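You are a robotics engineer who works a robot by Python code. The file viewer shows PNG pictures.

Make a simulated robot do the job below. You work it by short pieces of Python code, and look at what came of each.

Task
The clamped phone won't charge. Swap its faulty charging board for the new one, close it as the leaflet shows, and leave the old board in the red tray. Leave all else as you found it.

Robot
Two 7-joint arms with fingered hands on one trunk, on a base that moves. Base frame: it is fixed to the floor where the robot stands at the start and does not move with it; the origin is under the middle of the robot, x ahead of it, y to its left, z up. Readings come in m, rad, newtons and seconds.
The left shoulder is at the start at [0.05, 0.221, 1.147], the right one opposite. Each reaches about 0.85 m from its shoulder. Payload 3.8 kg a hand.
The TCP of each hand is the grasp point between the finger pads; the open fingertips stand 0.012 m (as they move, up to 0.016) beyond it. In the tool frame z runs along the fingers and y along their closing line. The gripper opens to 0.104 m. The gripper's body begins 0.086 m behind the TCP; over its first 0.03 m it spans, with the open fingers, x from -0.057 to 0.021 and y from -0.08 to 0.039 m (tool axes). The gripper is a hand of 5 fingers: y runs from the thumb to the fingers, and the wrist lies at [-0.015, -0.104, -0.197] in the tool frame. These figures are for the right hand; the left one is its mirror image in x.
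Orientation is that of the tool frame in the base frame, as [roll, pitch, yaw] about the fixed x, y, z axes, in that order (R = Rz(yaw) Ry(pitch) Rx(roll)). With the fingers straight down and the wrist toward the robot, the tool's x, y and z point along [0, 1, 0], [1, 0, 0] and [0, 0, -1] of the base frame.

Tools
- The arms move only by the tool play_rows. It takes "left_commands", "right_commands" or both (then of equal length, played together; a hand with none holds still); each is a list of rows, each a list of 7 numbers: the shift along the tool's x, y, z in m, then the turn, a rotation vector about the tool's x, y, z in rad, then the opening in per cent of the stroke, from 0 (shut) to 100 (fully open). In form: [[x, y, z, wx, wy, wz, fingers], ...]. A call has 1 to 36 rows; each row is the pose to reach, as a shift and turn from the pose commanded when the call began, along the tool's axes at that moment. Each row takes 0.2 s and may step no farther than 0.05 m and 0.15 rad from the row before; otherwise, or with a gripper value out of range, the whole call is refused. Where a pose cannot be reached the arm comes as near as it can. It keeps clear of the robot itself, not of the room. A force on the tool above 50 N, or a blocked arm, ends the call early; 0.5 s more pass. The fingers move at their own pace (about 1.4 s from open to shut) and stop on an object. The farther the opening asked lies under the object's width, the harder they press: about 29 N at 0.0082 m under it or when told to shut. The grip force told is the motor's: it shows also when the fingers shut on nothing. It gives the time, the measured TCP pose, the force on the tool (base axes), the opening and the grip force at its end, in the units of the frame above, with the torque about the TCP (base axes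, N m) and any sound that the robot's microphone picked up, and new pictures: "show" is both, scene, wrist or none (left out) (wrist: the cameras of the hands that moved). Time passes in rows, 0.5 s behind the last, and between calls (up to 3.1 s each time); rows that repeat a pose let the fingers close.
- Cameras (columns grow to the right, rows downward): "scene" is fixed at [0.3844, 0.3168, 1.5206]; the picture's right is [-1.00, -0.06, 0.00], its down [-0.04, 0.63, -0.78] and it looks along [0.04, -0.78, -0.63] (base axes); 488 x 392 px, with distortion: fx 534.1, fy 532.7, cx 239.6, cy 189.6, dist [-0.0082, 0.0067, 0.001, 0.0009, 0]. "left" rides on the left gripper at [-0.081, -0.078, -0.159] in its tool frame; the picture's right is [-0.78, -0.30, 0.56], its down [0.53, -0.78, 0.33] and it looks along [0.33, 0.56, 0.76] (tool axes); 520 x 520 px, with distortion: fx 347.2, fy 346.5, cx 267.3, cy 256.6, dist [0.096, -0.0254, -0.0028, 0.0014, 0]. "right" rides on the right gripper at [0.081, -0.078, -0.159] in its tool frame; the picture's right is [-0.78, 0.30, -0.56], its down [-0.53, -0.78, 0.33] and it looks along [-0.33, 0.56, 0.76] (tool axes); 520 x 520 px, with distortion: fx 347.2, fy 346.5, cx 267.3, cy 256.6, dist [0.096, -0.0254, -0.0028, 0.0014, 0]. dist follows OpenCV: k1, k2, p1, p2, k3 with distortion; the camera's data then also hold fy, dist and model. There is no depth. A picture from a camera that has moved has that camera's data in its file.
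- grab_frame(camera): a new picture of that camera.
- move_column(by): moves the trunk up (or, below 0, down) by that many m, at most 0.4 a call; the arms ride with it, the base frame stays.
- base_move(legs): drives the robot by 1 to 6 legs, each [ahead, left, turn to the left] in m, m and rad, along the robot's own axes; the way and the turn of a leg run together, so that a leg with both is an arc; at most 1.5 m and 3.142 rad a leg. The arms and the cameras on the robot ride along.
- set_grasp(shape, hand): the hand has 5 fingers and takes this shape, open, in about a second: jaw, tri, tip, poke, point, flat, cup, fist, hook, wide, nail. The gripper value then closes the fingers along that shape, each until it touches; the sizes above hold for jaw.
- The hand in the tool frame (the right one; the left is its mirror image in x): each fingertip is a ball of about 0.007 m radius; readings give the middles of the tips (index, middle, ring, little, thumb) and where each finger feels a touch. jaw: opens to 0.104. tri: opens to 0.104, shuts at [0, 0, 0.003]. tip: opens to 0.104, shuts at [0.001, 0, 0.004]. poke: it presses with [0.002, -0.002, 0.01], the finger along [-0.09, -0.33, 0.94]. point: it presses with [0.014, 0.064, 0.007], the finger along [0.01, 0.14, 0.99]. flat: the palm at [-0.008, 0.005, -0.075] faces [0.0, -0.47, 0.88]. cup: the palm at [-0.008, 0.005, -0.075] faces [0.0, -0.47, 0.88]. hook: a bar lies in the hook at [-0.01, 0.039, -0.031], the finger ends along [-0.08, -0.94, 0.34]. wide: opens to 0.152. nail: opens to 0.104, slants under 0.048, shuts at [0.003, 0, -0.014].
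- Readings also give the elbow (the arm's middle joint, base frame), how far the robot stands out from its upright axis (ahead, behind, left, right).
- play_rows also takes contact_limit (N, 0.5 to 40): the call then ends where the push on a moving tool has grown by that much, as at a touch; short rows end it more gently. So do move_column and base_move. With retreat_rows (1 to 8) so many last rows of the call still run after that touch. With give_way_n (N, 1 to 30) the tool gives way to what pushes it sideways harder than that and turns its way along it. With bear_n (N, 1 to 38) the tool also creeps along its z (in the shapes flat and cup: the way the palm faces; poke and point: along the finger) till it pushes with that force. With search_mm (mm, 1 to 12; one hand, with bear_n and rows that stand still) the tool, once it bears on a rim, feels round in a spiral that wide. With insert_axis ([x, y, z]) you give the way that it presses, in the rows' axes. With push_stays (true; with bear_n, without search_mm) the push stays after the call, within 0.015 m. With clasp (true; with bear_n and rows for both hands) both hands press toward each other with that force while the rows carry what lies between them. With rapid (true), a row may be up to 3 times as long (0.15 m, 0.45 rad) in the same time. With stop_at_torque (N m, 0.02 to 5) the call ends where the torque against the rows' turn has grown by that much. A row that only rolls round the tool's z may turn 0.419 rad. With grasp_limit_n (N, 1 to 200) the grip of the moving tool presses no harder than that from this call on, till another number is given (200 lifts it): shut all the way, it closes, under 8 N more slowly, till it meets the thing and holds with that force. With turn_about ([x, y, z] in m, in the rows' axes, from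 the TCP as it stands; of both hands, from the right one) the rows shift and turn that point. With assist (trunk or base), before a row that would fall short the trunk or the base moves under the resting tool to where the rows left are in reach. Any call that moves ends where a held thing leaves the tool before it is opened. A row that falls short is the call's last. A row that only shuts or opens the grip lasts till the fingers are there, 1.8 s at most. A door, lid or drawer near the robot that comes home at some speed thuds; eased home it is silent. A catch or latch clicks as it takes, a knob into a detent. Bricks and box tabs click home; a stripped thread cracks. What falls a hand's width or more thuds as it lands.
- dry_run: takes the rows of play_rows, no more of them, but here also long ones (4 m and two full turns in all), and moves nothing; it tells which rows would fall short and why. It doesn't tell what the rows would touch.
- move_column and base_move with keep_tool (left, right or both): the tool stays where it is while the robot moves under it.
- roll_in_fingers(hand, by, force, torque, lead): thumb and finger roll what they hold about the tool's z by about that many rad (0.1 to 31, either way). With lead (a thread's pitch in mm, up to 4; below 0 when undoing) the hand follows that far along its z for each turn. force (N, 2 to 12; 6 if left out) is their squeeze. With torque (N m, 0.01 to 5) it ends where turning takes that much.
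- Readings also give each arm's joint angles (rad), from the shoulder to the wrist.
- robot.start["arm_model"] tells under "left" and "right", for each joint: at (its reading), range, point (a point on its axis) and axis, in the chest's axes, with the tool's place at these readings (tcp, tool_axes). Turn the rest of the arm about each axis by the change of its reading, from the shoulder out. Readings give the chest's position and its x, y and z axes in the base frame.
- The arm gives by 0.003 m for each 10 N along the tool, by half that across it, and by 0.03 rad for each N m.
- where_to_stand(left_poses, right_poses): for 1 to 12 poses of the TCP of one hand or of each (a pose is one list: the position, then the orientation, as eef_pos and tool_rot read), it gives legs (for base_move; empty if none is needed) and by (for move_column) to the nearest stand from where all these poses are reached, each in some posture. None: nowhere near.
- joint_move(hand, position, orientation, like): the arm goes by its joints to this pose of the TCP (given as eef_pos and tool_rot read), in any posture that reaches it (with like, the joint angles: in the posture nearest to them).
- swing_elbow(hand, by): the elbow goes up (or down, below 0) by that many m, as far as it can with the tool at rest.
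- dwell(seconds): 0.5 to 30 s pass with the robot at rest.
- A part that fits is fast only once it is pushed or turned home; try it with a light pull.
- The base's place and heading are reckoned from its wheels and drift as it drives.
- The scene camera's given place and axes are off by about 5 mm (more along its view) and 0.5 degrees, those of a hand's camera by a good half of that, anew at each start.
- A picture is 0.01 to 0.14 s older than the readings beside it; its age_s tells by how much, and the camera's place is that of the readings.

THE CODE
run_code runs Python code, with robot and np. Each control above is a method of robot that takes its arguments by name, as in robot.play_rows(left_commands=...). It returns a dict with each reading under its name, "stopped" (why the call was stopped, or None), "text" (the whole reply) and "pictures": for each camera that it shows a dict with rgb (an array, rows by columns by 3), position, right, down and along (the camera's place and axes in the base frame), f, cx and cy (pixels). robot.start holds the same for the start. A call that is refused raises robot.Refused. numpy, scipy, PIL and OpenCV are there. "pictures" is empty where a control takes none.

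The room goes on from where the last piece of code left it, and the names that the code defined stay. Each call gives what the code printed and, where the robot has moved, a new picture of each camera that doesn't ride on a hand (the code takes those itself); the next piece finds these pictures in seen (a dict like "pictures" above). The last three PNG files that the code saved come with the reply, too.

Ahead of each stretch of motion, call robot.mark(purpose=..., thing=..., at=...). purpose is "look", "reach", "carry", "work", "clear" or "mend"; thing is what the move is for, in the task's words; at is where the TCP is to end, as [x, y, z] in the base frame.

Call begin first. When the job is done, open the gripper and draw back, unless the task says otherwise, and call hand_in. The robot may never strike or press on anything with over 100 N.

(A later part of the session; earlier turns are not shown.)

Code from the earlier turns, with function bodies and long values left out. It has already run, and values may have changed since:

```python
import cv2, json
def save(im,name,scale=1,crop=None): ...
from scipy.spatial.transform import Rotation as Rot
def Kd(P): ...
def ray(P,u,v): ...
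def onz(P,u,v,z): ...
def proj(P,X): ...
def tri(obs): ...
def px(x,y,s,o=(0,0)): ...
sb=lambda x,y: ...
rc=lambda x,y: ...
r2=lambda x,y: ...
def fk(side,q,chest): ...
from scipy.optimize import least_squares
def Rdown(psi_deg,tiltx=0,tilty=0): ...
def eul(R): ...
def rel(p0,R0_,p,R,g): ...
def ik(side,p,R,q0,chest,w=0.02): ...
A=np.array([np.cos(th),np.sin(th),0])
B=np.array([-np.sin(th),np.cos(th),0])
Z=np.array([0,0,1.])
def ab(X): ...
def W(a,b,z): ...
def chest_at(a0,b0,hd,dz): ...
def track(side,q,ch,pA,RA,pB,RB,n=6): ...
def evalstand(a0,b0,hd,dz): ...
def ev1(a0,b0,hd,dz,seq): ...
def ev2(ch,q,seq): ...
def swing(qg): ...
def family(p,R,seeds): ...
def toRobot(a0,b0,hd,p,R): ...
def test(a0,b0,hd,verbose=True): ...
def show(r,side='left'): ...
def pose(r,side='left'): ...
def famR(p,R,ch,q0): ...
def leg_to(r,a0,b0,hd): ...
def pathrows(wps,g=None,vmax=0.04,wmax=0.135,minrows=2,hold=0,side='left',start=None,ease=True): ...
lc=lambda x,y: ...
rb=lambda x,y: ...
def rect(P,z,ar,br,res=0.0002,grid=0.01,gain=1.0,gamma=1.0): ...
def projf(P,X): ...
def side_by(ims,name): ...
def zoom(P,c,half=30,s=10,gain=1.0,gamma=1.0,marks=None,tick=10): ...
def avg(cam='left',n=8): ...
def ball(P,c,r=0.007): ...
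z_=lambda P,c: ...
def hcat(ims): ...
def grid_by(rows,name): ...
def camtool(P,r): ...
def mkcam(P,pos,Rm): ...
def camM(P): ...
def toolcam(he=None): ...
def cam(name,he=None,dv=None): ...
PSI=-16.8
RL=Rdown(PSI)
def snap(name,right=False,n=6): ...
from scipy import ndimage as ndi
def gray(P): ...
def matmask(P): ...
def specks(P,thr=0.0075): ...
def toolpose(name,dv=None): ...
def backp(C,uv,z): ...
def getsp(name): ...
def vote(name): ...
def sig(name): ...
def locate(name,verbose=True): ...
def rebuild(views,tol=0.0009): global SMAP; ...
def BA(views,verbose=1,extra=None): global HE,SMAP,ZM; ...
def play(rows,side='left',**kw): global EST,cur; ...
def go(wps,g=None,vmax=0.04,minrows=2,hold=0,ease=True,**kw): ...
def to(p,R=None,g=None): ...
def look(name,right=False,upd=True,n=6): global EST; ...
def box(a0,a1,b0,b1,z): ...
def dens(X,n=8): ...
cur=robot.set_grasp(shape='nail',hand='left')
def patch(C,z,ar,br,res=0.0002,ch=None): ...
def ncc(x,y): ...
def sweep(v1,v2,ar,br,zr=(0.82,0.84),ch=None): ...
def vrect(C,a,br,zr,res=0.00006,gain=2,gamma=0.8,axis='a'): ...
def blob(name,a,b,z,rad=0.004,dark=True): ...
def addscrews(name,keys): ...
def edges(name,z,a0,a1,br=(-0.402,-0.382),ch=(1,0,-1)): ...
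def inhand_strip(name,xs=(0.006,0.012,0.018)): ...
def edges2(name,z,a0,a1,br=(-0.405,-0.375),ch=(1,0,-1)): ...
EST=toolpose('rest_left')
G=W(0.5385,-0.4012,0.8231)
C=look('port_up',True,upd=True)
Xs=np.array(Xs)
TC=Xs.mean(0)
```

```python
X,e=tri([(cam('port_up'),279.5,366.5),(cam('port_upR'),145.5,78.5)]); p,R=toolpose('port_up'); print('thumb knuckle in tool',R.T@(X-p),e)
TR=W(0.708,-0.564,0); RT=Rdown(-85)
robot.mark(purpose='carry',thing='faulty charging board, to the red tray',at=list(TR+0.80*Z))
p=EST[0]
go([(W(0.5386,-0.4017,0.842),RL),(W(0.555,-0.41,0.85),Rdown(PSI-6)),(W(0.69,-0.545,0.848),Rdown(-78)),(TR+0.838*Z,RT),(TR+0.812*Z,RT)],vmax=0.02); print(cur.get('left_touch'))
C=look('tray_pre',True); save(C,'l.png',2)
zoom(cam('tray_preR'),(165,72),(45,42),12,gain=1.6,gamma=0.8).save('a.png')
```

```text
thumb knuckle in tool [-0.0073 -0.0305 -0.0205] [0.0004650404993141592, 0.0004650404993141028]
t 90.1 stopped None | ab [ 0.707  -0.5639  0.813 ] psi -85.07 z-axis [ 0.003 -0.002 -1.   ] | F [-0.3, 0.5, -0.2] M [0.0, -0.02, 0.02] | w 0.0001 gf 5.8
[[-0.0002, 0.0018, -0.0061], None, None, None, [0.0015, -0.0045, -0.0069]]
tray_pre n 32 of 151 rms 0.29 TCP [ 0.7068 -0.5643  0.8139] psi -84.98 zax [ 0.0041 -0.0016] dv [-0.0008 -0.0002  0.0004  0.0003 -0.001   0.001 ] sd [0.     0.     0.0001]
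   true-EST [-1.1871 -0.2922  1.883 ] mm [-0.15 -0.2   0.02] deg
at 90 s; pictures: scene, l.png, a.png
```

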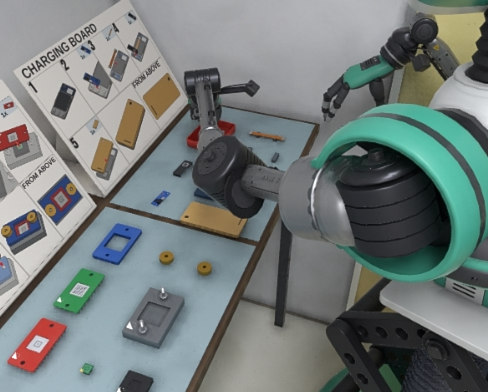

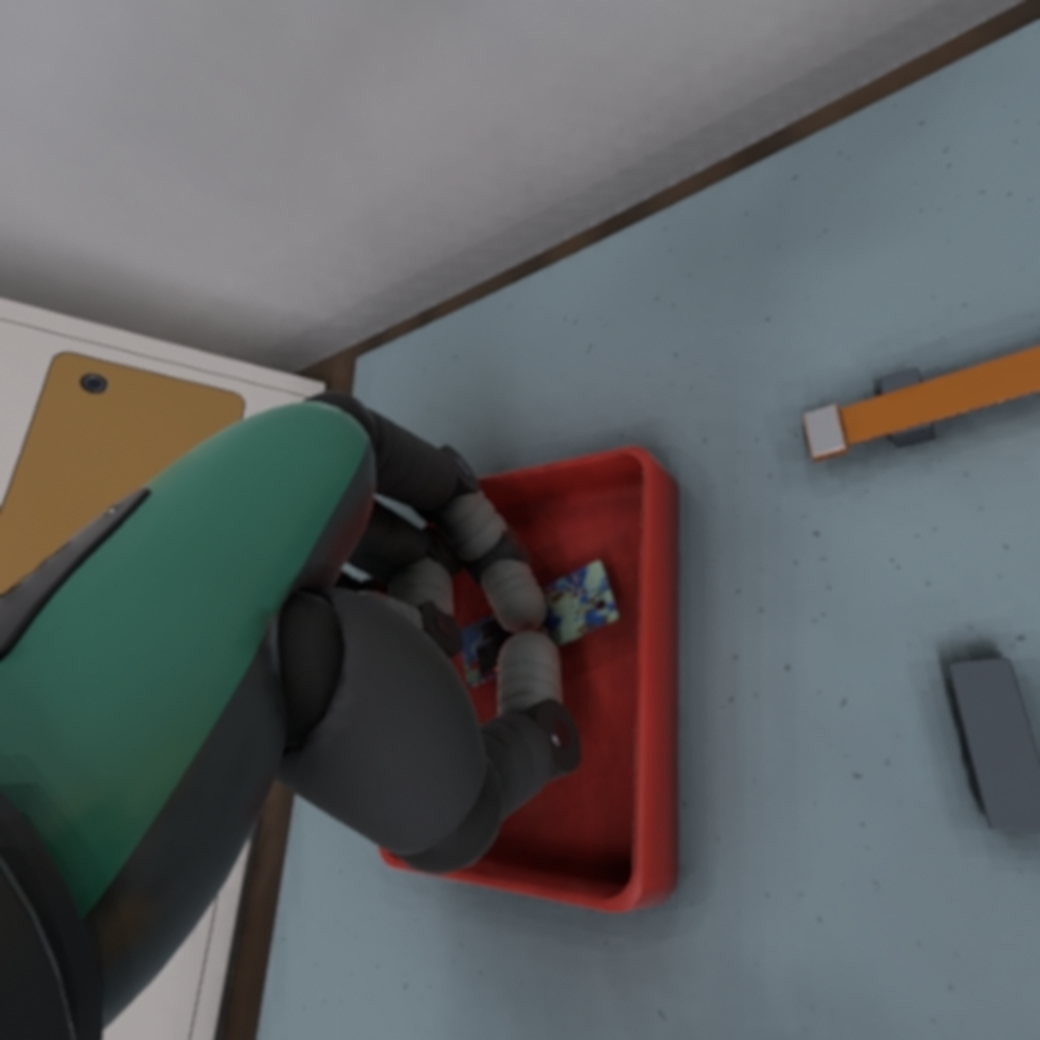

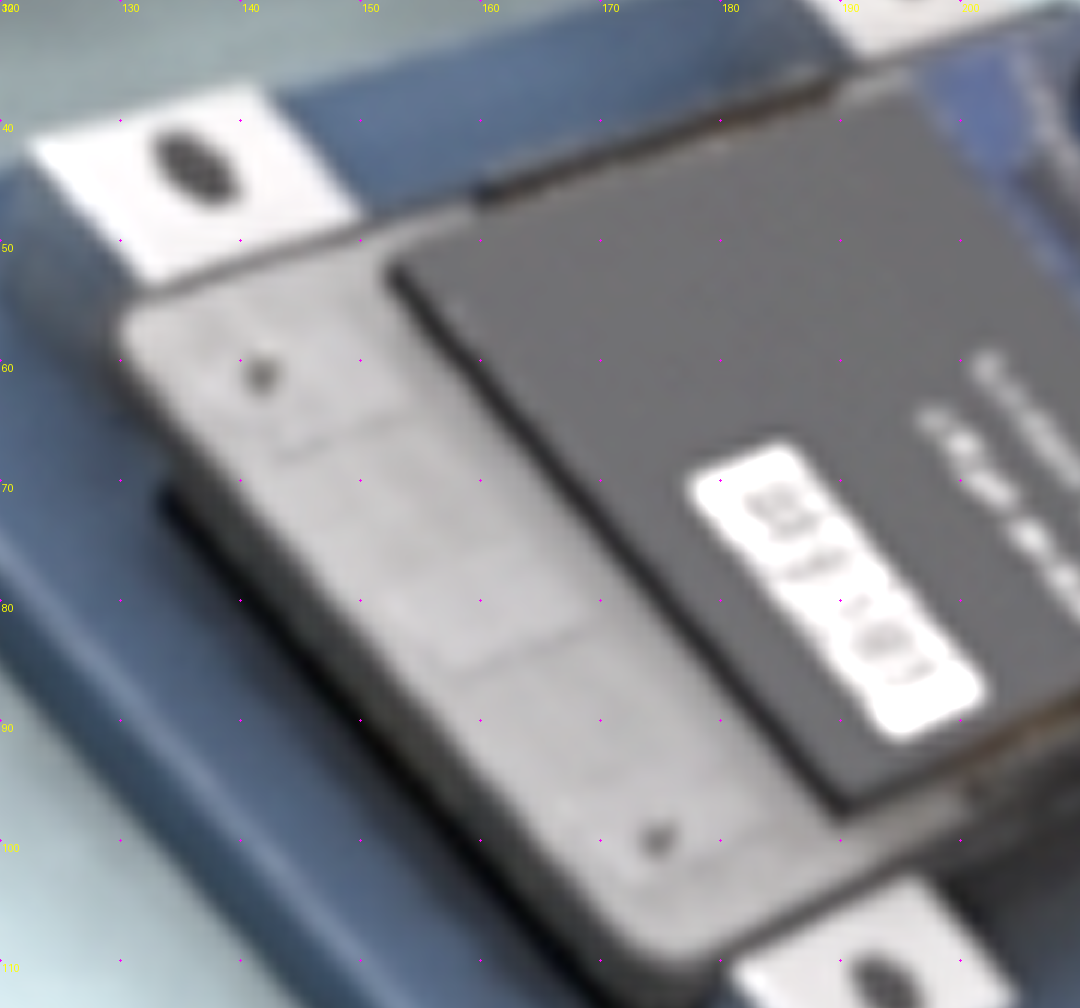

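```python
TR=W(0.708,-0.5643,0)
r=play([to(TR+z*Z,RT) for z in (0.809,0.805,0.8025,0.8005,0.799,0.7975)],contact_limit=1.5); print(cur.get('left_touch'))
p,R=EST
robot.mark(purpose='clear',thing='faulty charging board, left in the red tray',at=list(p+0.045*Z))
play([to(p,R,7),to(p+0.001*Z,R,9),to(p+0.008*Z,R,9),to(p+0.025*Z,R,9),to(p+0.04*Z,R,9),to(p+0.045*Z+0.004*B,R,9)])
C=look('tray_left',True); save(C,'l.png',2)
```

```text
t 91.7 stopped stopped in row 5 (left hand): the force on the tool changed by as much as was asked; the commanded pose now lies on the row's line, as far along as the tool got | ab [ 0.7104 -0.5633  0.8013] psi -84.96 z-axis [-0.003 -0.002 -1.   ] | F [0.6, 0.2, 0.6] M [0.0, 0.01, 0.01] | w 0.0005 gf 6.2
    ["stopped in row 5 (left hand): the force on the tool changed by as much as was asked; the commanded pose now lies on the row's line, as far along as the tool got"]
[[-0.0013, 0.0035, -0.0084], None, None, None, [-0.0018, -0.0042, -0.0074]]
t 93.9 stopped None | ab [ 0.7084 -0.5594  0.8465] psi -84.84 z-axis [-0.002 -0.003 -1.   ] | F [-0.5, -0.1, 0.1] M [-0.01, -0.02, -0.01] | w 0.0107 gf 0.1
tray_left n 37 of 138 rms 0.24 TCP [ 0.7083 -0.5601  0.8459] psi -84.90 zax [-0.0019 -0.0045] dv [-0.0003 -0.0001  0.     -0.0001 -0.0008 -0.0007] sd [0.0001 0.0001 0.0001]
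   true-EST [-2.168  -0.7498 -0.3531] mm [-0.16 -0.04  0.06] deg
at 94 s; pictures: scene, l.png
```

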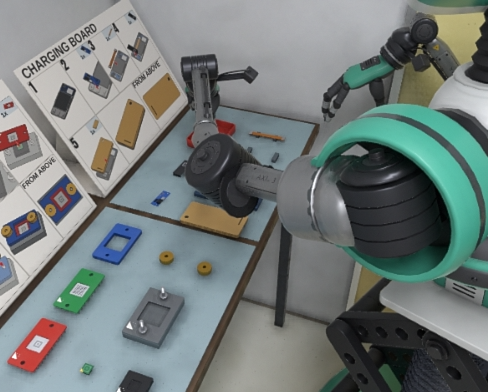

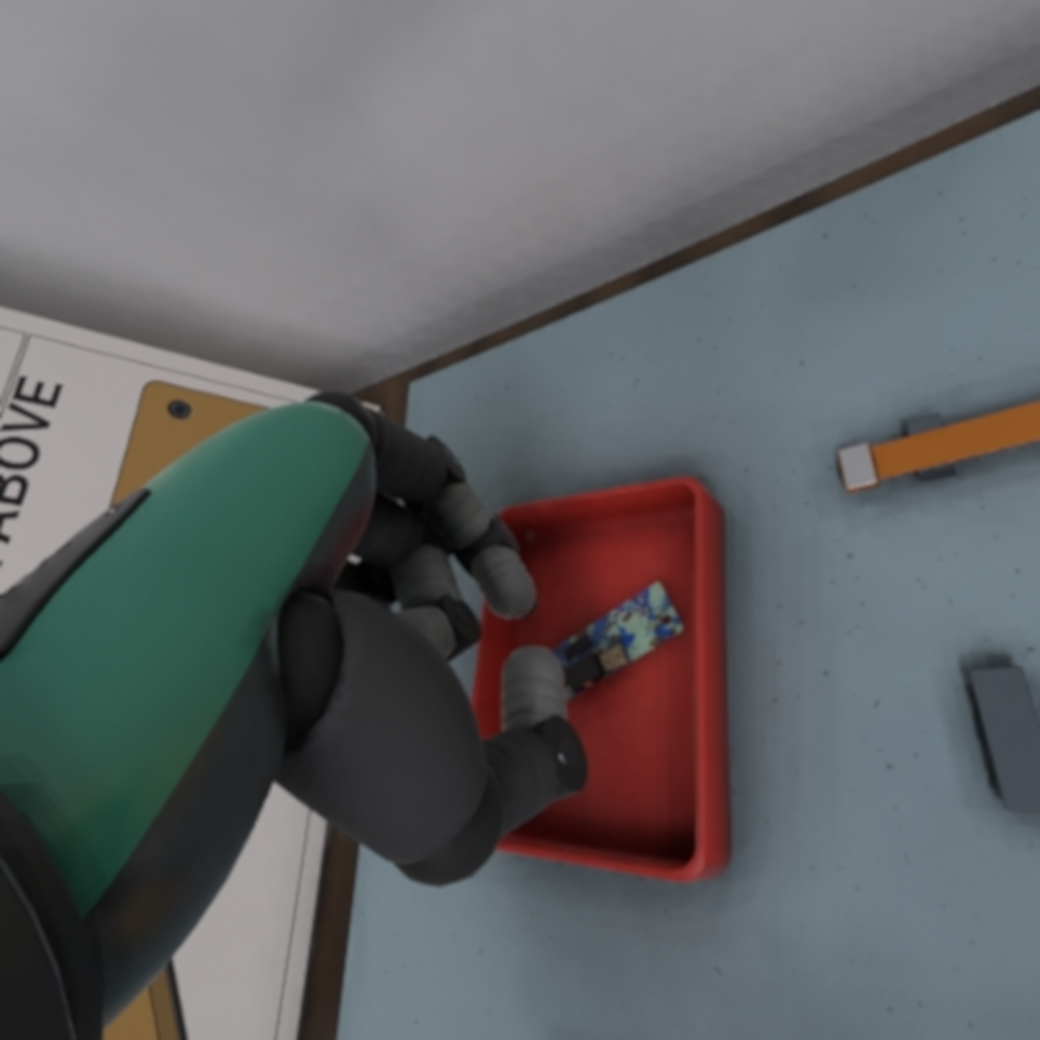

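```python
NBc=W(0.7238,-0.3203,0); NBpsi=PSI-6.9; RN=Rdown(NBpsi)
NG=NBc+RN@np.array([0.0015,-0.0053,0])
robot.mark(purpose='reach',thing='new charging board',at=list(NG+0.796*Z))
go([(W(0.71,-0.50,0.847),Rdown(-72)),(NG-0.02*B+0.825*Z,Rdown(NBpsi-4)),(NG+0.815*Z,RN),(NG+0.807*Z,RN)],g=8,vmax=0.035); print(cur['left_fingertips'],cur['left_joint angles'])
C=look('nb_hover',False); save(C,'l.png',2)
zoom(C,(280,320),(60,45),11,gain=1.6,gamma=0.8).save('a.png')
```

```text
t 96.4 stopped None | ab [ 0.7189 -0.317   0.8099] psi -23.99 z-axis [-0.003  0.005 -1.   ] | F [-0.3, 0.6, 0.2] M [-0.03, -0.04, 0.01] | w 0.0086 gf 0.1
[[-0.0029, 0.0123, -0.0128], [0.0099, -0.0036, -0.047], [0.0249, -0.0066, -0.055], [0.0375, -0.0081, -0.0618], [-0.0019, -0.0121, -0.0147]] [0.876, 0.635, -0.925, 1.766, 0.36, -1.468, 1.138]
nb_hover n 28 of 122 rms 0.17 TCP [ 0.7191 -0.3182  0.8099] psi -23.94 zax [-0.004   0.0029] dv [-0.     -0.0011  0.0005  0.      0.0014  0.0004] sd [0.0001 0.     0.0001]
   true-EST [ 0.3873 -0.0394  2.8787] mm [ 0.22  0.17 -0.24] deg
at 96 s; pictures: scene, l.png, a.png
```

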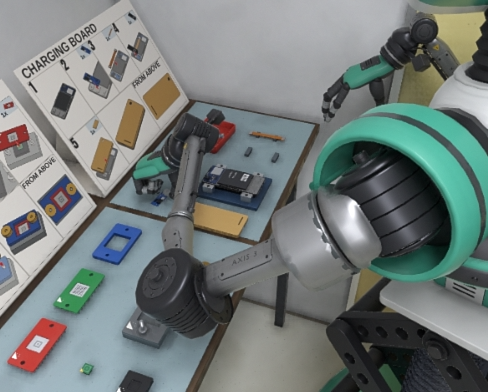

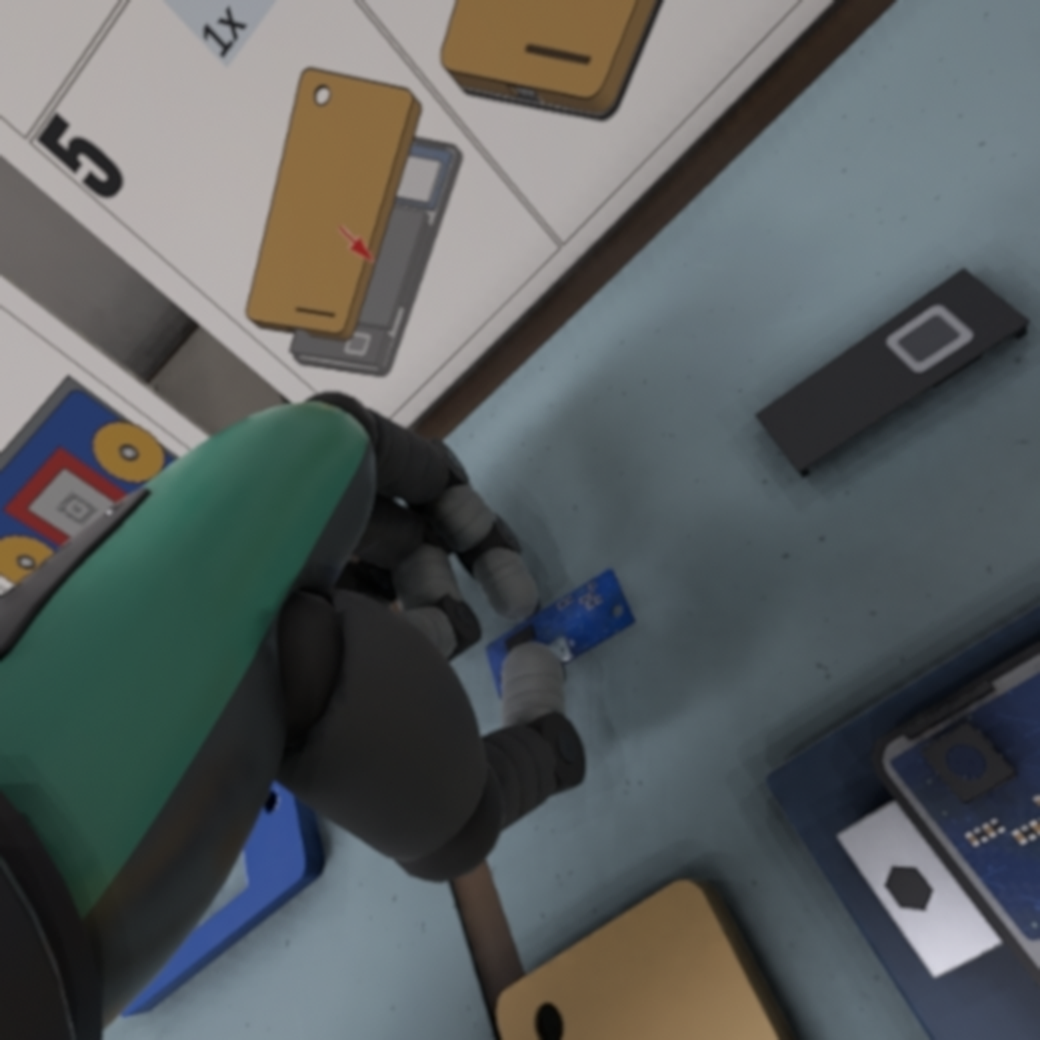

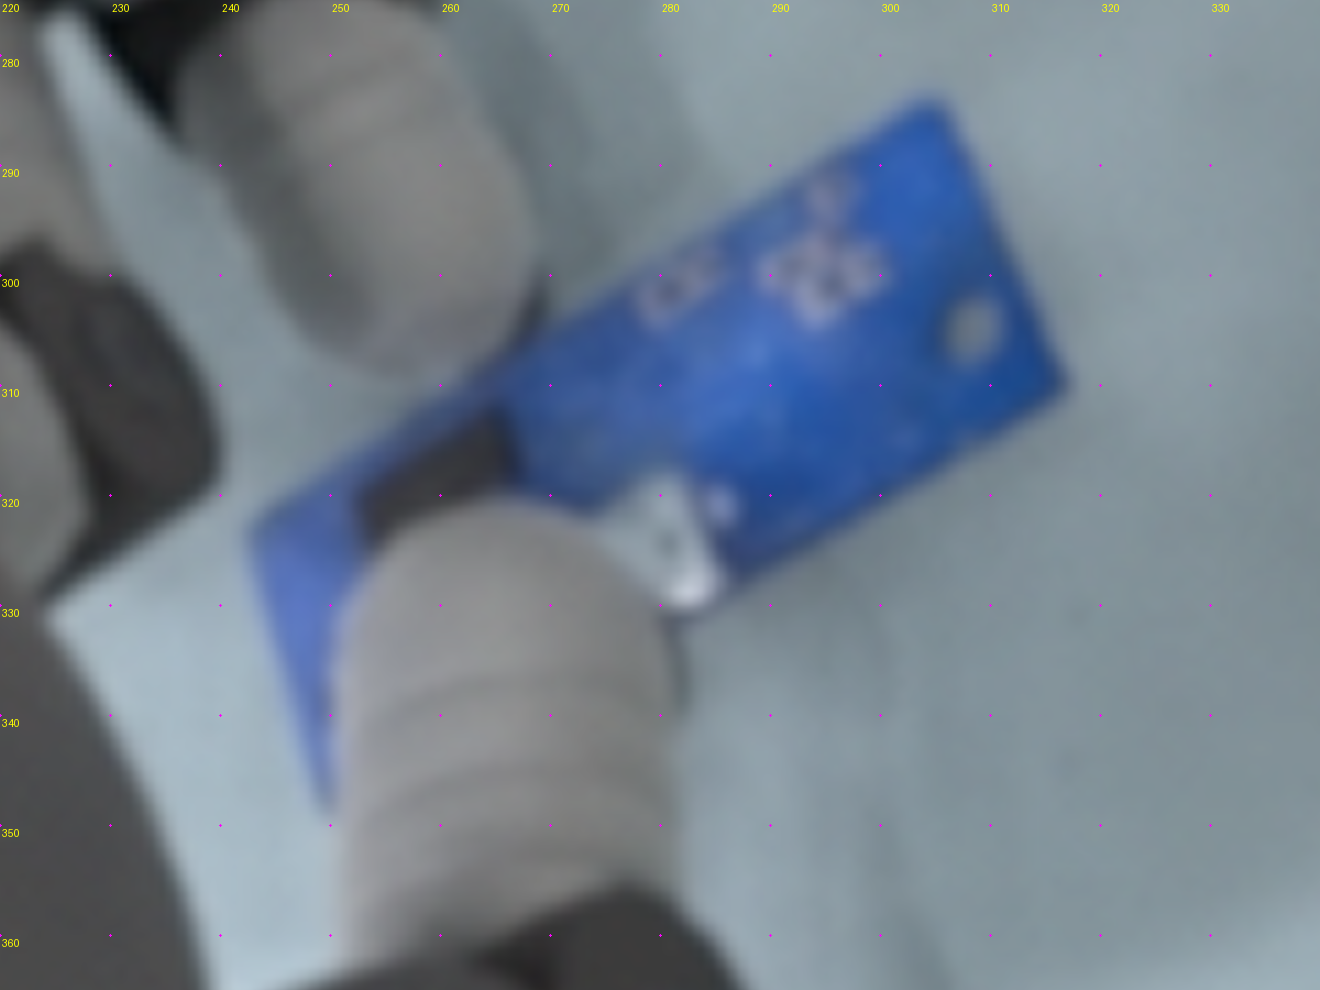

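```python
C=cam('nb_hover'); cs={k:onz(C,*uv,0.8021) for k,uv in dict(FR=(305.3,282.7),NR=(317.3,310.5),FL=(242,322.5),hole=(308.3,305)).items()}
for k in cs: print(k,ab(cs[k]))
d=cs['FL']-cs['FR']; NBpsi=np.degrees(np.arctan2(d[1],d[0]))-90; NBc=(cs['FL']+cs['NR'])/2; NBc[2]=0; print(NBpsi,ab(NBc),np.linalg.norm(d),np.linalg.norm(cs['FR']-cs['NR']))
RN=Rdown(NBpsi); NG=NBc+RN@np.array([0.0012,-0.005,0])
play([to(NG+z*Z,RN) for z in (0.805,0.8015)])
C=look('nb_pre',False)
r=play([to(NG+z*Z,RN) for z in (0.7995,0.798,0.797,0.796,0.795,0.794,0.793,0.792)],contact_limit=1.8); print(cur['left_fingertips'],cur.get('left_touch'))
C=look('nb_touch',False)
zoom(C,(275,315),(55,45),11,gain=1.6,gamma=0.8).save('a.png')
```

```text
FR [ 0.7299 -0.3452  0.8021]
NR [ 0.7119 -0.3427  0.8021]
FL [ 0.736  -0.2976  0.8021]
hole [ 0.7177 -0.34    0.8021]
-24.10936210297163 [ 0.7239 -0.3202  0.    ] 0.04795463288104112 0.018202540491689064
t 97.1 stopped None | ab [ 0.7201 -0.3172  0.802 ] psi -23.99 z-axis [-0.005  0.007 -1.   ] | F [0.0, -0.6, -0.5] M [-0.01, 0.0, 0.0] | w 0.0086 gf 0.0
nb_pre n 28 of 118 rms 0.18 TCP [ 0.7196 -0.3182  0.8007] psi -24.00 zax [-0.0041  0.0043] dv [-0.0006 -0.001  -0.0008 -0.0004  0.0002 -0.0002] sd [0.     0.     0.0001]
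   true-EST [ 0.4354  0.1001 -0.7613] mm [0.3  0.16 0.11] deg
t 98.8 stopped stopped in row 6 (left hand): the force on the tool changed by as much as was asked; the commanded pose now lies on the row's line, as far along as the tool got | ab [ 0.7189 -0.3198  0.7964] psi -23.94 z-axis [ 0.007 -0.001 -1.   ] | F [0.2, 0.0, -0.4] M [0.0, 0.0, -0.04] | w 0.0092 gf 0.0
    ["stopped in row 6 (left hand): the force on the tool changed by as much as was asked; the commanded pose now lies on the row's line, as far along as the tool got"]
[[-0.0039, 0.0124, -0.013], [0.0099, -0.0036, -0.047], [0.0249, -0.0066, -0.055], [0.0375, -0.0081, -0.0618], [-0.0019, -0.0121, -0.0147]] None
nb_touch n 26 of 116 rms 0.19 TCP [ 0.7196 -0.3195  0.7968] psi -24.01 zax [ 0.0064 -0.0014] dv [ 0.0005  0.0001  0.0004  0.0004  0.0011 -0.0012] sd [0.     0.     0.0001]
   true-EST [0.6537 0.2585 0.4032] mm [-0.03  0.02 -0.08] deg
at 99 s; pictures: scene, a.png
```

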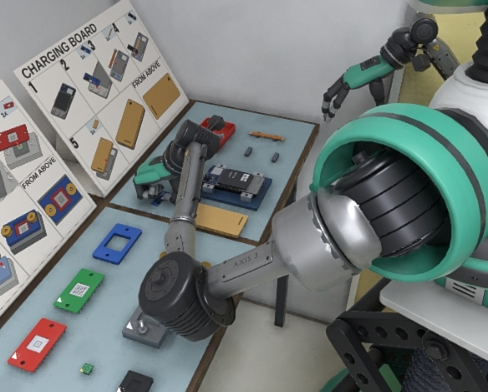

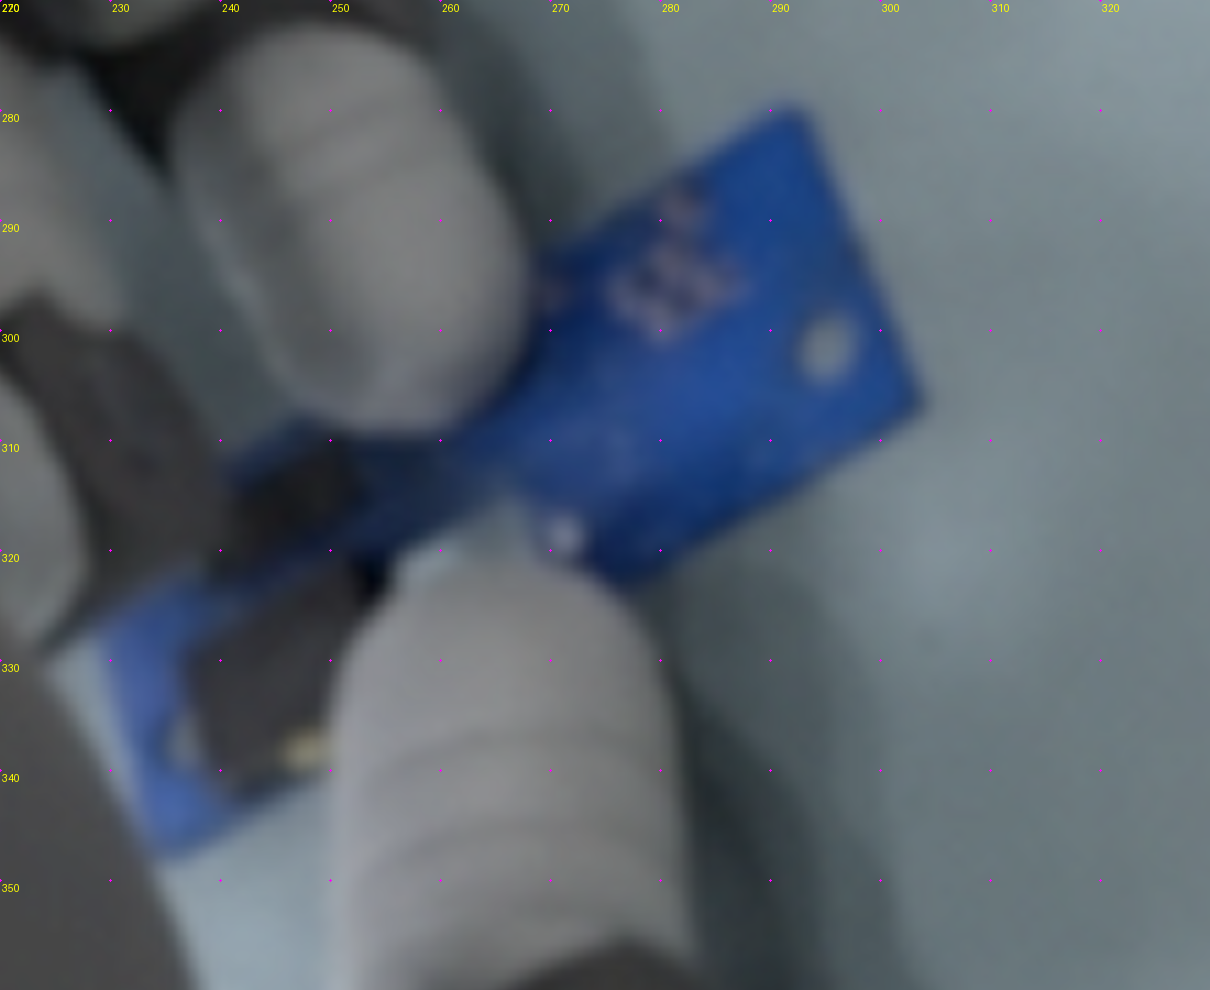

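```python
p,R=EST; G=p-0.0003*Z-0.0004*A
r=play([to(G,RN,0)]*4,grasp_limit_n=6); print(cur['left_fingertips'],cur.get('left_touch'),cur.get('left_mean force'))
C=look('nb_grip',False,upd=False)
robot.mark(purpose='carry',thing='new charging board, onto the pins in the phone',at=list(W(0.5386,-0.403,0.8236)))
r=play([to(G+dz*Z,RN,0) for dz in (0.002,0.005,0.010)]); print(cur.get('left_touch'))
C2=look('nb_up',False)
hcat([zoom(C,(268,315),(48,45),8,gain=1.6,gamma=0.8),zoom(C2,(268,315),(48,45),8,gain=1.6,gamma=0.8)]).save('a.png')
```

```text
t 100.1 stopped None | ab [ 0.7191 -0.3193  0.796 ] psi -24.45 z-axis [ 0.001 -0.002 -1.   ] | F [-1.1, -0.1, 0.5] M [0.0, 0.01, 0.0] | w 0.0008 gf 5.5
[[-0.0034, 0.007, -0.0126], [0.008, -0.0043, -0.0523], [0.0251, -0.007, -0.06], [0.0363, -0.0075, -0.0662], [-0.0024, -0.0093, -0.0153]] [[-0.0001, 0.0025, -0.0077], None, None, None, [0.0011, -0.0036, -0.0081]] [-0.31, -0.06, 0.93]
nb_grip n 27 of 123 rms 0.19 TCP [ 0.7188 -0.319   0.797 ] psi -24.34 zax [ 0.0013 -0.0038] dv [-0.0006  0.      0.001  -0.0005  0.0008  0.0007] sd [0.     0.     0.0001]
   true-EST [-0.3176  0.4638  0.5281] mm [-0.23 -0.01 -0.24] deg
t 101.2 stopped None | ab [ 0.7206 -0.3177  0.8052] psi -24.40 z-axis [ 0.002 -0.    -1.   ] | F [-0.6, -0.2, 0.9] M [0.0, -0.01, 0.01] | w 0.0002 gf 6.1
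[[0.0, 0.0018, -0.0082], None, None, None, [0.0012, -0.004, -0.0066]]
nb_up n 30 of 126 rms 0.20 TCP [ 0.7201 -0.3184  0.8067] psi -24.32 zax [ 0.0021 -0.0029] dv [-0.0004 -0.0003  0.001  -0.0009  0.0004  0.0003] sd [0.     0.     0.0001]
   true-EST [0.9643 1.0895 0.2304] mm [-0.19 -0.07 -0.21] deg
at 101 s; pictures: scene, a.png
```

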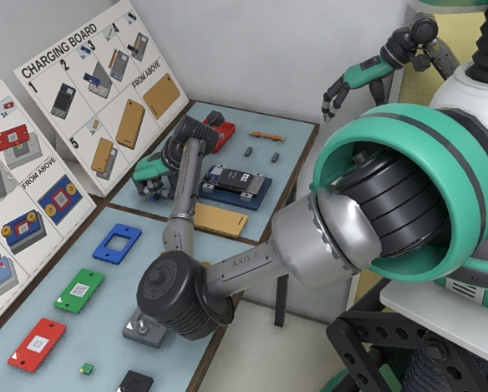

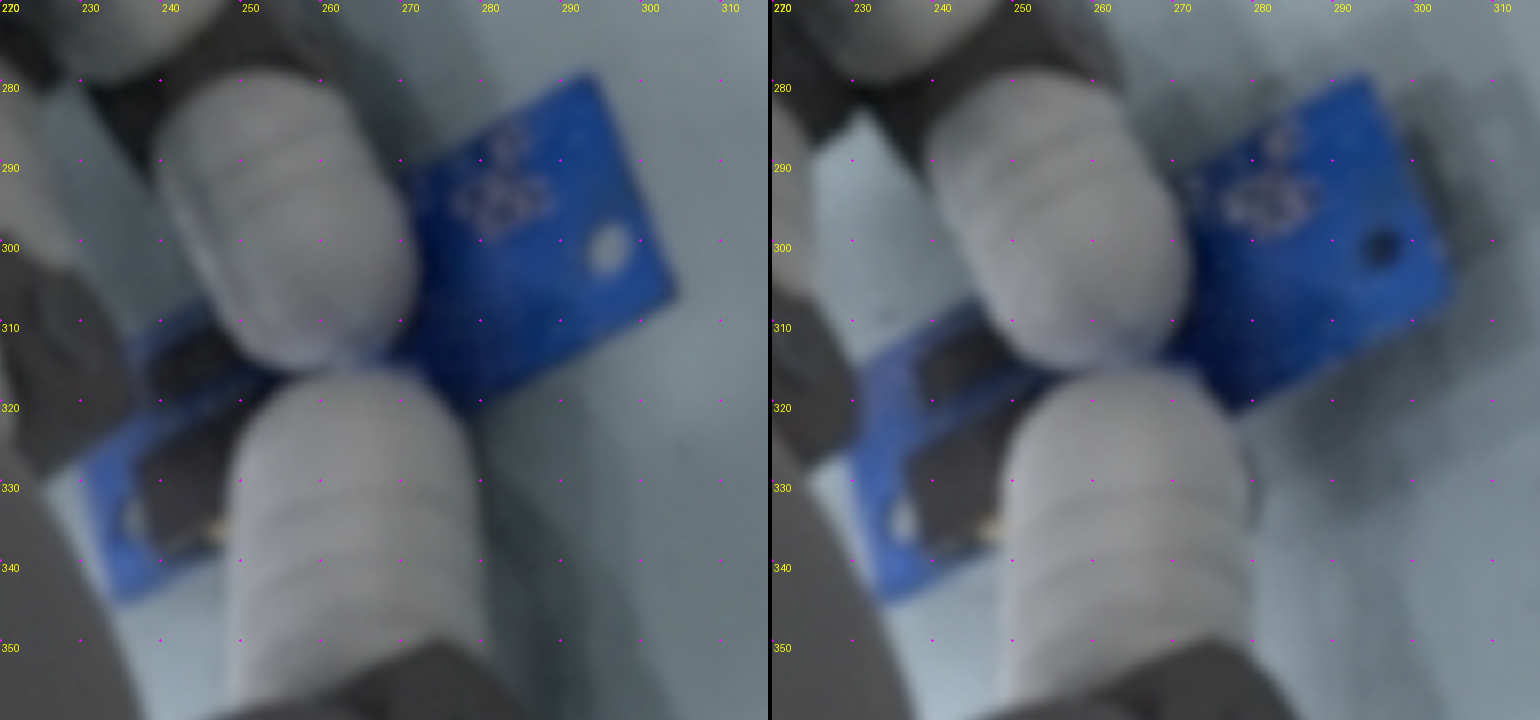

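```python
C=cam('nb_grip'); pts={k:onz(C,*uv,0.8021) for k,uv in dict(FR=(294,278),NR=(305.3,307),NL=(235.2,346),hole=(296,301.3)).items()}
p,R=toolpose('nb_grip'); T={k:R.T@(v-p) for k,v in pts.items()}
for k in T: print(k,T[k]*1000)
ex=T['NL']-T['NR']; print('len',np.linalg.norm(ex),'yaw in hand',np.degrees(np.arctan2(ex[1],ex[0])))
for uv in ((141.7,61.2),(174.8,100)): print('pin',ab(onz(cam('tray_preR'),*uv,0.8287)))
for k in ('flex_hover','ob_hover','port_hover','port_grip'):
    print(k,[ab(blob(k,0.5402,b_,0.8287,0.0025)[0]) for b_ in (-0.3825,-0.423)])
go([(W(0.72,-0.32,0.83),RN),(W(0.70,-0.335,0.848),RN),(W(0.56,-0.40,0.85),RL),(W(0.5386,-0.403,0.845),RL),(W(0.5386,-0.403,0.835),RL)],vmax=0.022); print(cur.get('left_touch'))
C=look('nb_hov2',True)
hcat([zoom(C,(275,315),(55,50),8,gain=1.6,gamma=0.8),zoom(cam('nb_hov2R'),(162,72),(36,40),10,gain=1.6,gamma=0.8)]).save('a.png')
```

```text
FR [-24.9279  13.2232  -4.9553]
NR [-24.4716  -4.8224  -4.9884]
NL [22.8923 -3.1656 -5.1573]
hole [-20.9212   0.6759  -4.9917]
len 0.047393180734337605 yaw in hand 2.0033596016715642
pin [ 0.5397 -0.3826  0.8287]
pin [ 0.5399 -0.4235  0.8287]
flex_hover [array([ 0.5413, -0.3848,  0.8287]), array([ 0.5401, -0.4224,  0.8287])]
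ob_hover [array([ 0.5406, -0.3849,  0.8287]), array([ 0.5404, -0.4217,  0.8287])]
port_hover [array([ 0.5404, -0.3852,  0.8287]), array([ 0.54  , -0.4218,  0.8287])]
port_grip [array([ 0.5407, -0.3852,  0.8287]), array([ 0.5395, -0.4212,  0.8287])]
t 104.2 stopped None | ab [ 0.5378 -0.4036  0.8337] psi -16.78 z-axis [-0.001  0.005 -1.   ] | F [0.5, -0.4, -0.4] M [0.01, 0.02, 0.0] | w 0.0002 gf 5.8
[[-0.0001, 0.0024, -0.0067], None, None, None, [0.0013, -0.0045, -0.007]]
nb_hov2 n 61 of 117 rms 0.14 TCP [ 0.5379 -0.4037  0.834 ] psi -16.84 zax [-0.0008  0.0027] dv [-0.0002  0.     -0.0002 -0.0004  0.0009  0.    ] sd [0.     0.     0.0001]
   true-EST [-0.7351 -0.66   -0.9774] mm [ 0.16 -0.   -0.04] deg
at 104 s; pictures: scene, a.png
```

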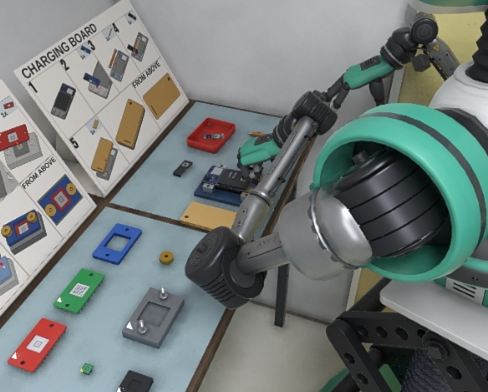

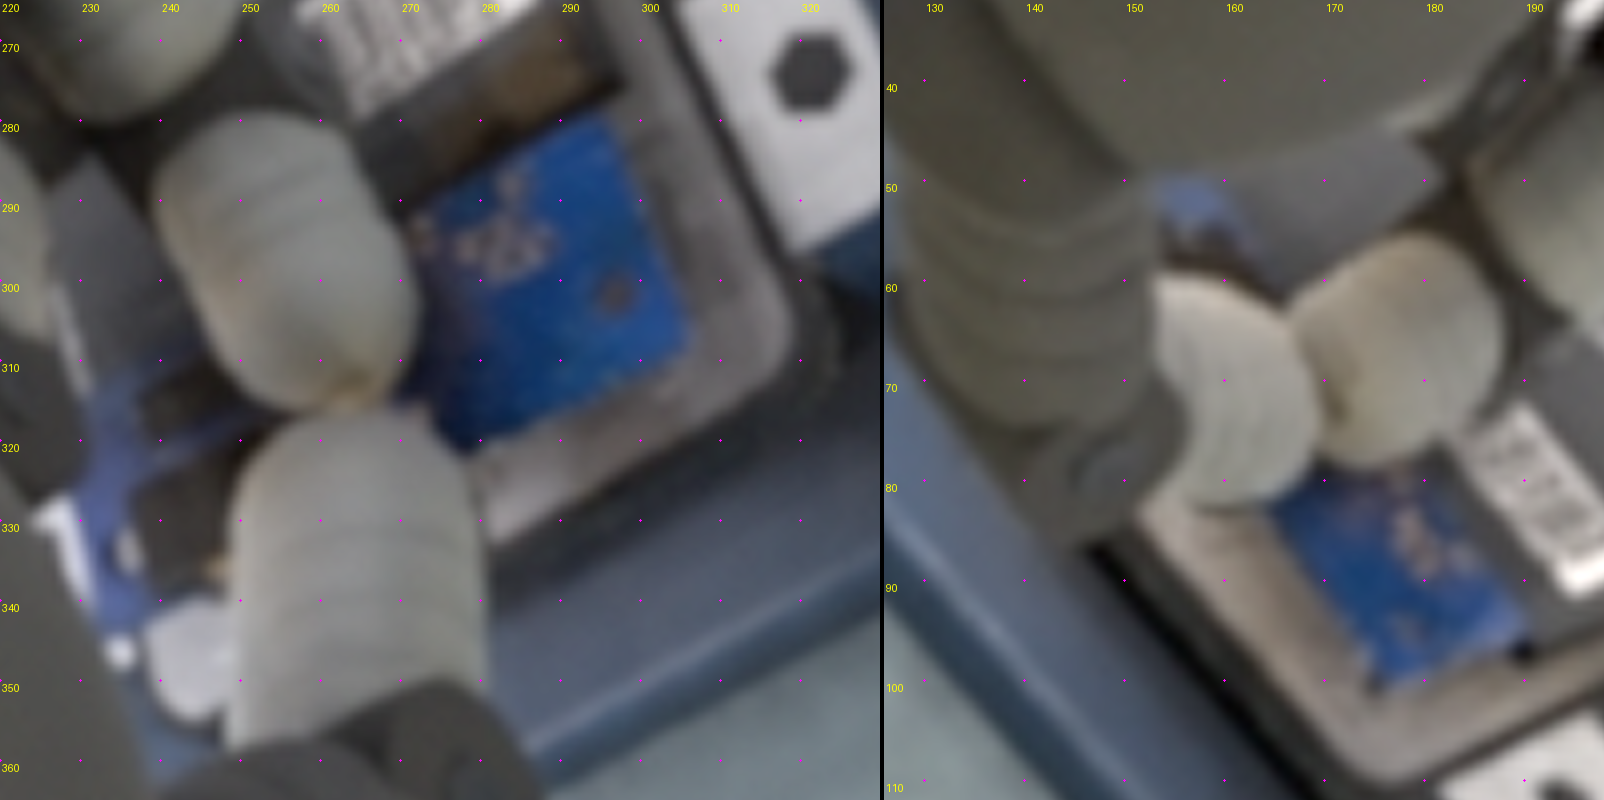

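```python
Rab=np.c_[A,B,Z]
def objpose(x): return W(*x[:3]),Rab@Rot.from_rotvec(x[3:6]).as_matrix()
def chan(C,ch):
    im=C['f32'] if 'f32' in C else C['rgb'].astype(np.float32)
    if ch=='blue': return ((im[...,2]-im[...,0])/(im.sum(2)+15)).astype(np.float32)
    if ch=='orange': return ((im[...,0]-im[...,2])/(im.sum(2)+15)).astype(np.float32)
    if ch=='gray': return im.mean(2).astype(np.float32)
    return (im@np.array(ch,np.float32)).astype(np.float32)
def measure(C,img,P0,P1,inw,n,rng=2.5,sign=1):
    """edge points between world P0,P1; inw: world vector into the object; returns t, uv, normal"""
    out=[]
    for t in np.linspace(0,1,n):
        X=P0+(P1-P0)*t; u=projf(C,np.array([X,X+(P1-P0)*0.01,X+inw*0.0005])); d=u[1]-u[0]; d/=np.linalg.norm(d); nr=np.array([-d[1],d[0]])
        if nr@(u[2]-u[0])<0: nr=-nr
        s=np.arange(-rng-1,rng+1.01,0.1); q=u[0]+s[:,None,None]*nr+np.array([-1,0,1.])[None,:,None]*d
        g=cv2.remap(img,q[...,0].astype(np.float32),q[...,1].astype(np.float32),cv2.INTER_CUBIC).mean(1)*sign
        dg=ndi.gaussian_filter1d(g,4,order=1); i=10+int(np.argmax(dg[10:-10]))
        w=np.clip(dg-0.5*dg[i],0,None); lo=i; hi=i
        while lo>0 and w[lo-1]>0: lo-=1
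        while hi<len(w)-1 and w[hi+1]>0: hi+=1
        if dg[i]<=0: continue
        out.append((t,u[0]+nr*(w[lo:hi+1]@s[lo:hi+1])/w[lo:hi+1].sum(),nr))
    return out
def fitobj(x0,spec,prior=None,pts=(),iters=3,verbose=True):
    """spec(x)->list of (view,ch,sign,P0,P1,inward,n) in object coords; x=[a,b,z,rx,ry,rz,extra...]"""
    x=np.array(x0,float); x0=x.copy(); cams={}; imgs={}
    for it in range(iters):
        p,R=objpose(x); M=[]
        for v,ch,sg,P0,P1,inw,n in spec(x):
            cams.setdefault(v,cam(v)); 
            if (v,ch) not in imgs: imgs[v,ch]=chan(cams[v],ch)
            M.append(measure(cams[v],imgs[v,ch],p+R@np.array(P0),p+R@np.array(P1),R@np.array(inw,float),n,2.5 if it==0 else 1.5,sg))
        def f(x):
            p,R=objpose(x); out=[]
            for (v,ch,sg,P0,P1,inw,n),m in zip(spec(x),M):
                if not m: continue
                t=np.array([k[0] for k in m]); X=p+(np.array(P0)+np.outer(t,np.array(P1)-P0))@R.T
                out.append(((projf(cams[v],X)-np.array([k[1] for k in m]))*np.array([k[2] for k in m])).sum(1)/0.25)
            for v,Pl,uv,s_ in pts: out.append((projf(cam(v),p+R@np.array(Pl))[0]-uv)/s_)
            if prior is not None: out.append((x-x0)/np.array(prior))
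            return np.concatenate(out)
        so=least_squares(f,x,loss='soft_l1',x_scale=1e-3); x=so.x
    sd=np.sqrt(np.diag(np.linalg.inv(so.jac.T@so.jac)))
    if verbose: print('pos',x[:3],'rot deg',np.degrees(x[3:6]).round(2),'extra',x[6:]*1000,'| sd mm',(sd[:3]*1000).round(2),'deg',np.degrees(sd[3:6]).round(2),'rms px %.2f'%(0.25*np.sqrt(np.mean(so.fun**2))))
    return x
def overlay(v,x,spec):
    p,R=objpose(x); return [projf(cam(v),np.array([p+R@np.array(P0),p+R@np.array(P1)])) for vv,ch,sg,P0,P1,inw,n in spec(x) if vv==v]
def bspec(views,dims=None):
    def spec(x):
        w,l,t=dims if dims is not None else x[6:9]; w/=2; l/=2; S=[]
        for v,kind in views:
            if kind in('hover','grip','R'):
                S+=[(v,'blue',1,(-w+0.001,-l,-t),(w-0.001,-l,-t),(0,1,0),8),(v,'blue',1,(-w,-l+0.001,-t),(-w,-0.010,-t),(1,0,0),7),(v,'blue',1,(w,-l+0.001,0),(w,-0.0135 if kind!='hover' else 0.0,0),(-1,0,0),6)]
            if kind=='hover': S+=[(v,'blue',1,(w,0.012,0),(w,l-0.001,0),(-1,0,0),6),(v,'blue',1,(-0.003,l,0),(w-0.001,l,0),(0,-1,0),6)]
            if kind=='grip': S+=[(v,'blue',1,(-w,0.020,-t),(-w,l-0.001,-t),(1,0,0),3),(v,'blue',1,(-w+0.001,l,0),(0.001,l,0),(0,-1,0),5)]
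            if kind=='left': S+=[(v,'blue',1,(-w+0.001,-l,0),(w-0.001,-l,0),(0,1,0),8),(v,'blue',1,(-w,-l+0.001,-t),(-w,-0.008,-t),(1,0,0),6),(v,'blue',1,(w,-l+0.001,0),(w,-0.004,0),(-1,0,0),6)]
        return S
    return spec
sp=bspec([('nb_hover','hover'),('nb_touch','grip'),('nb_pre','grip'),('flex_hover','left'),('hover1R','R')])
xb=fitobj([0.7239,-0.3202,0.8022,0,0,np.radians(-7.3),0.0178,0.0478,0.0008],sp,prior=[0.002,0.002,0.0002,1e-4,1e-4,0.05,0.002,0.002,0.0001])
BD=tuple(xb[6:9])
C=cam('nb_hover'); p,R=objpose(xb); print('hole in board',R.T@(onz(C,308.3,305,xb[2]-0.0004)-p))
x1=fitobj(xb[:6],bspec([('nb_grip','grip')],BD),prior=[0.002,0.002,1e-5,1e-4,1e-4,0.05])
def inhand(v,x):
    p,R=toolpose(v); po,Ro=objpose(x); return R.T@(po-p),R.T@Ro
ih=inhand('nb_grip',x1); print(ih[0]*1000)
def fromhand(v,ih):
    p,R=toolpose(v); return np.r_[ab(p+R@ih[0]),Rot.from_matrix(Rab.T@R@ih[1]).as_rotvec()]
x0=fromhand('nb_hov2',ih); print('pred',x0[:3],np.degrees(x0[3:]))
sp=bspec([('nb_hov2','grip'),('nb_hov2R','R')],BD); x2=fitobj(x0,sp,prior=[0.0004,0.0004,0.0003,0.04,0.02,0.03])
hcat([zoom(cam('nb_hov2'),(270,312),(45,40),10,gain=1.6,gamma=0.8,marks=overlay('nb_hov2',x2,sp)),zoom(cam('nb_hov2R'),(175,85),(24,27),15,gain=1.6,gamma=0.8,marks=overlay('nb_hov2R',x2,sp))]).save('a.png')
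```

```text
pos [ 0.7239 -0.32    0.8022] rot deg [ 0.   0.  -7.4] extra [17.3695 47.3703  0.6269] | sd mm [0.07 0.05 0.14] deg [0.01 0.01 0.1 ] rms px 0.27
hole in board [-0.0035 -0.0204 -0.0004]
pos [ 0.7238 -0.3202  0.8022] rot deg [-0.    0.   -9.53] extra [] | sd mm [0.05 0.05 0.01] deg [0.01 0.01 0.17] rms px 0.18
[-0.4977  5.0735 -5.1702]
pred [ 0.5429 -0.4042  0.8392] [ 0.3611  0.1527 -2.024 ]
pos [ 0.5431 -0.4047  0.8395] rot deg [ 2.97 -5.25 -2.83] extra [] | sd mm [0.15 0.11 0.21] deg [0.31 0.84 0.27] rms px 0.55
at 104 s; pictures: a.png
```

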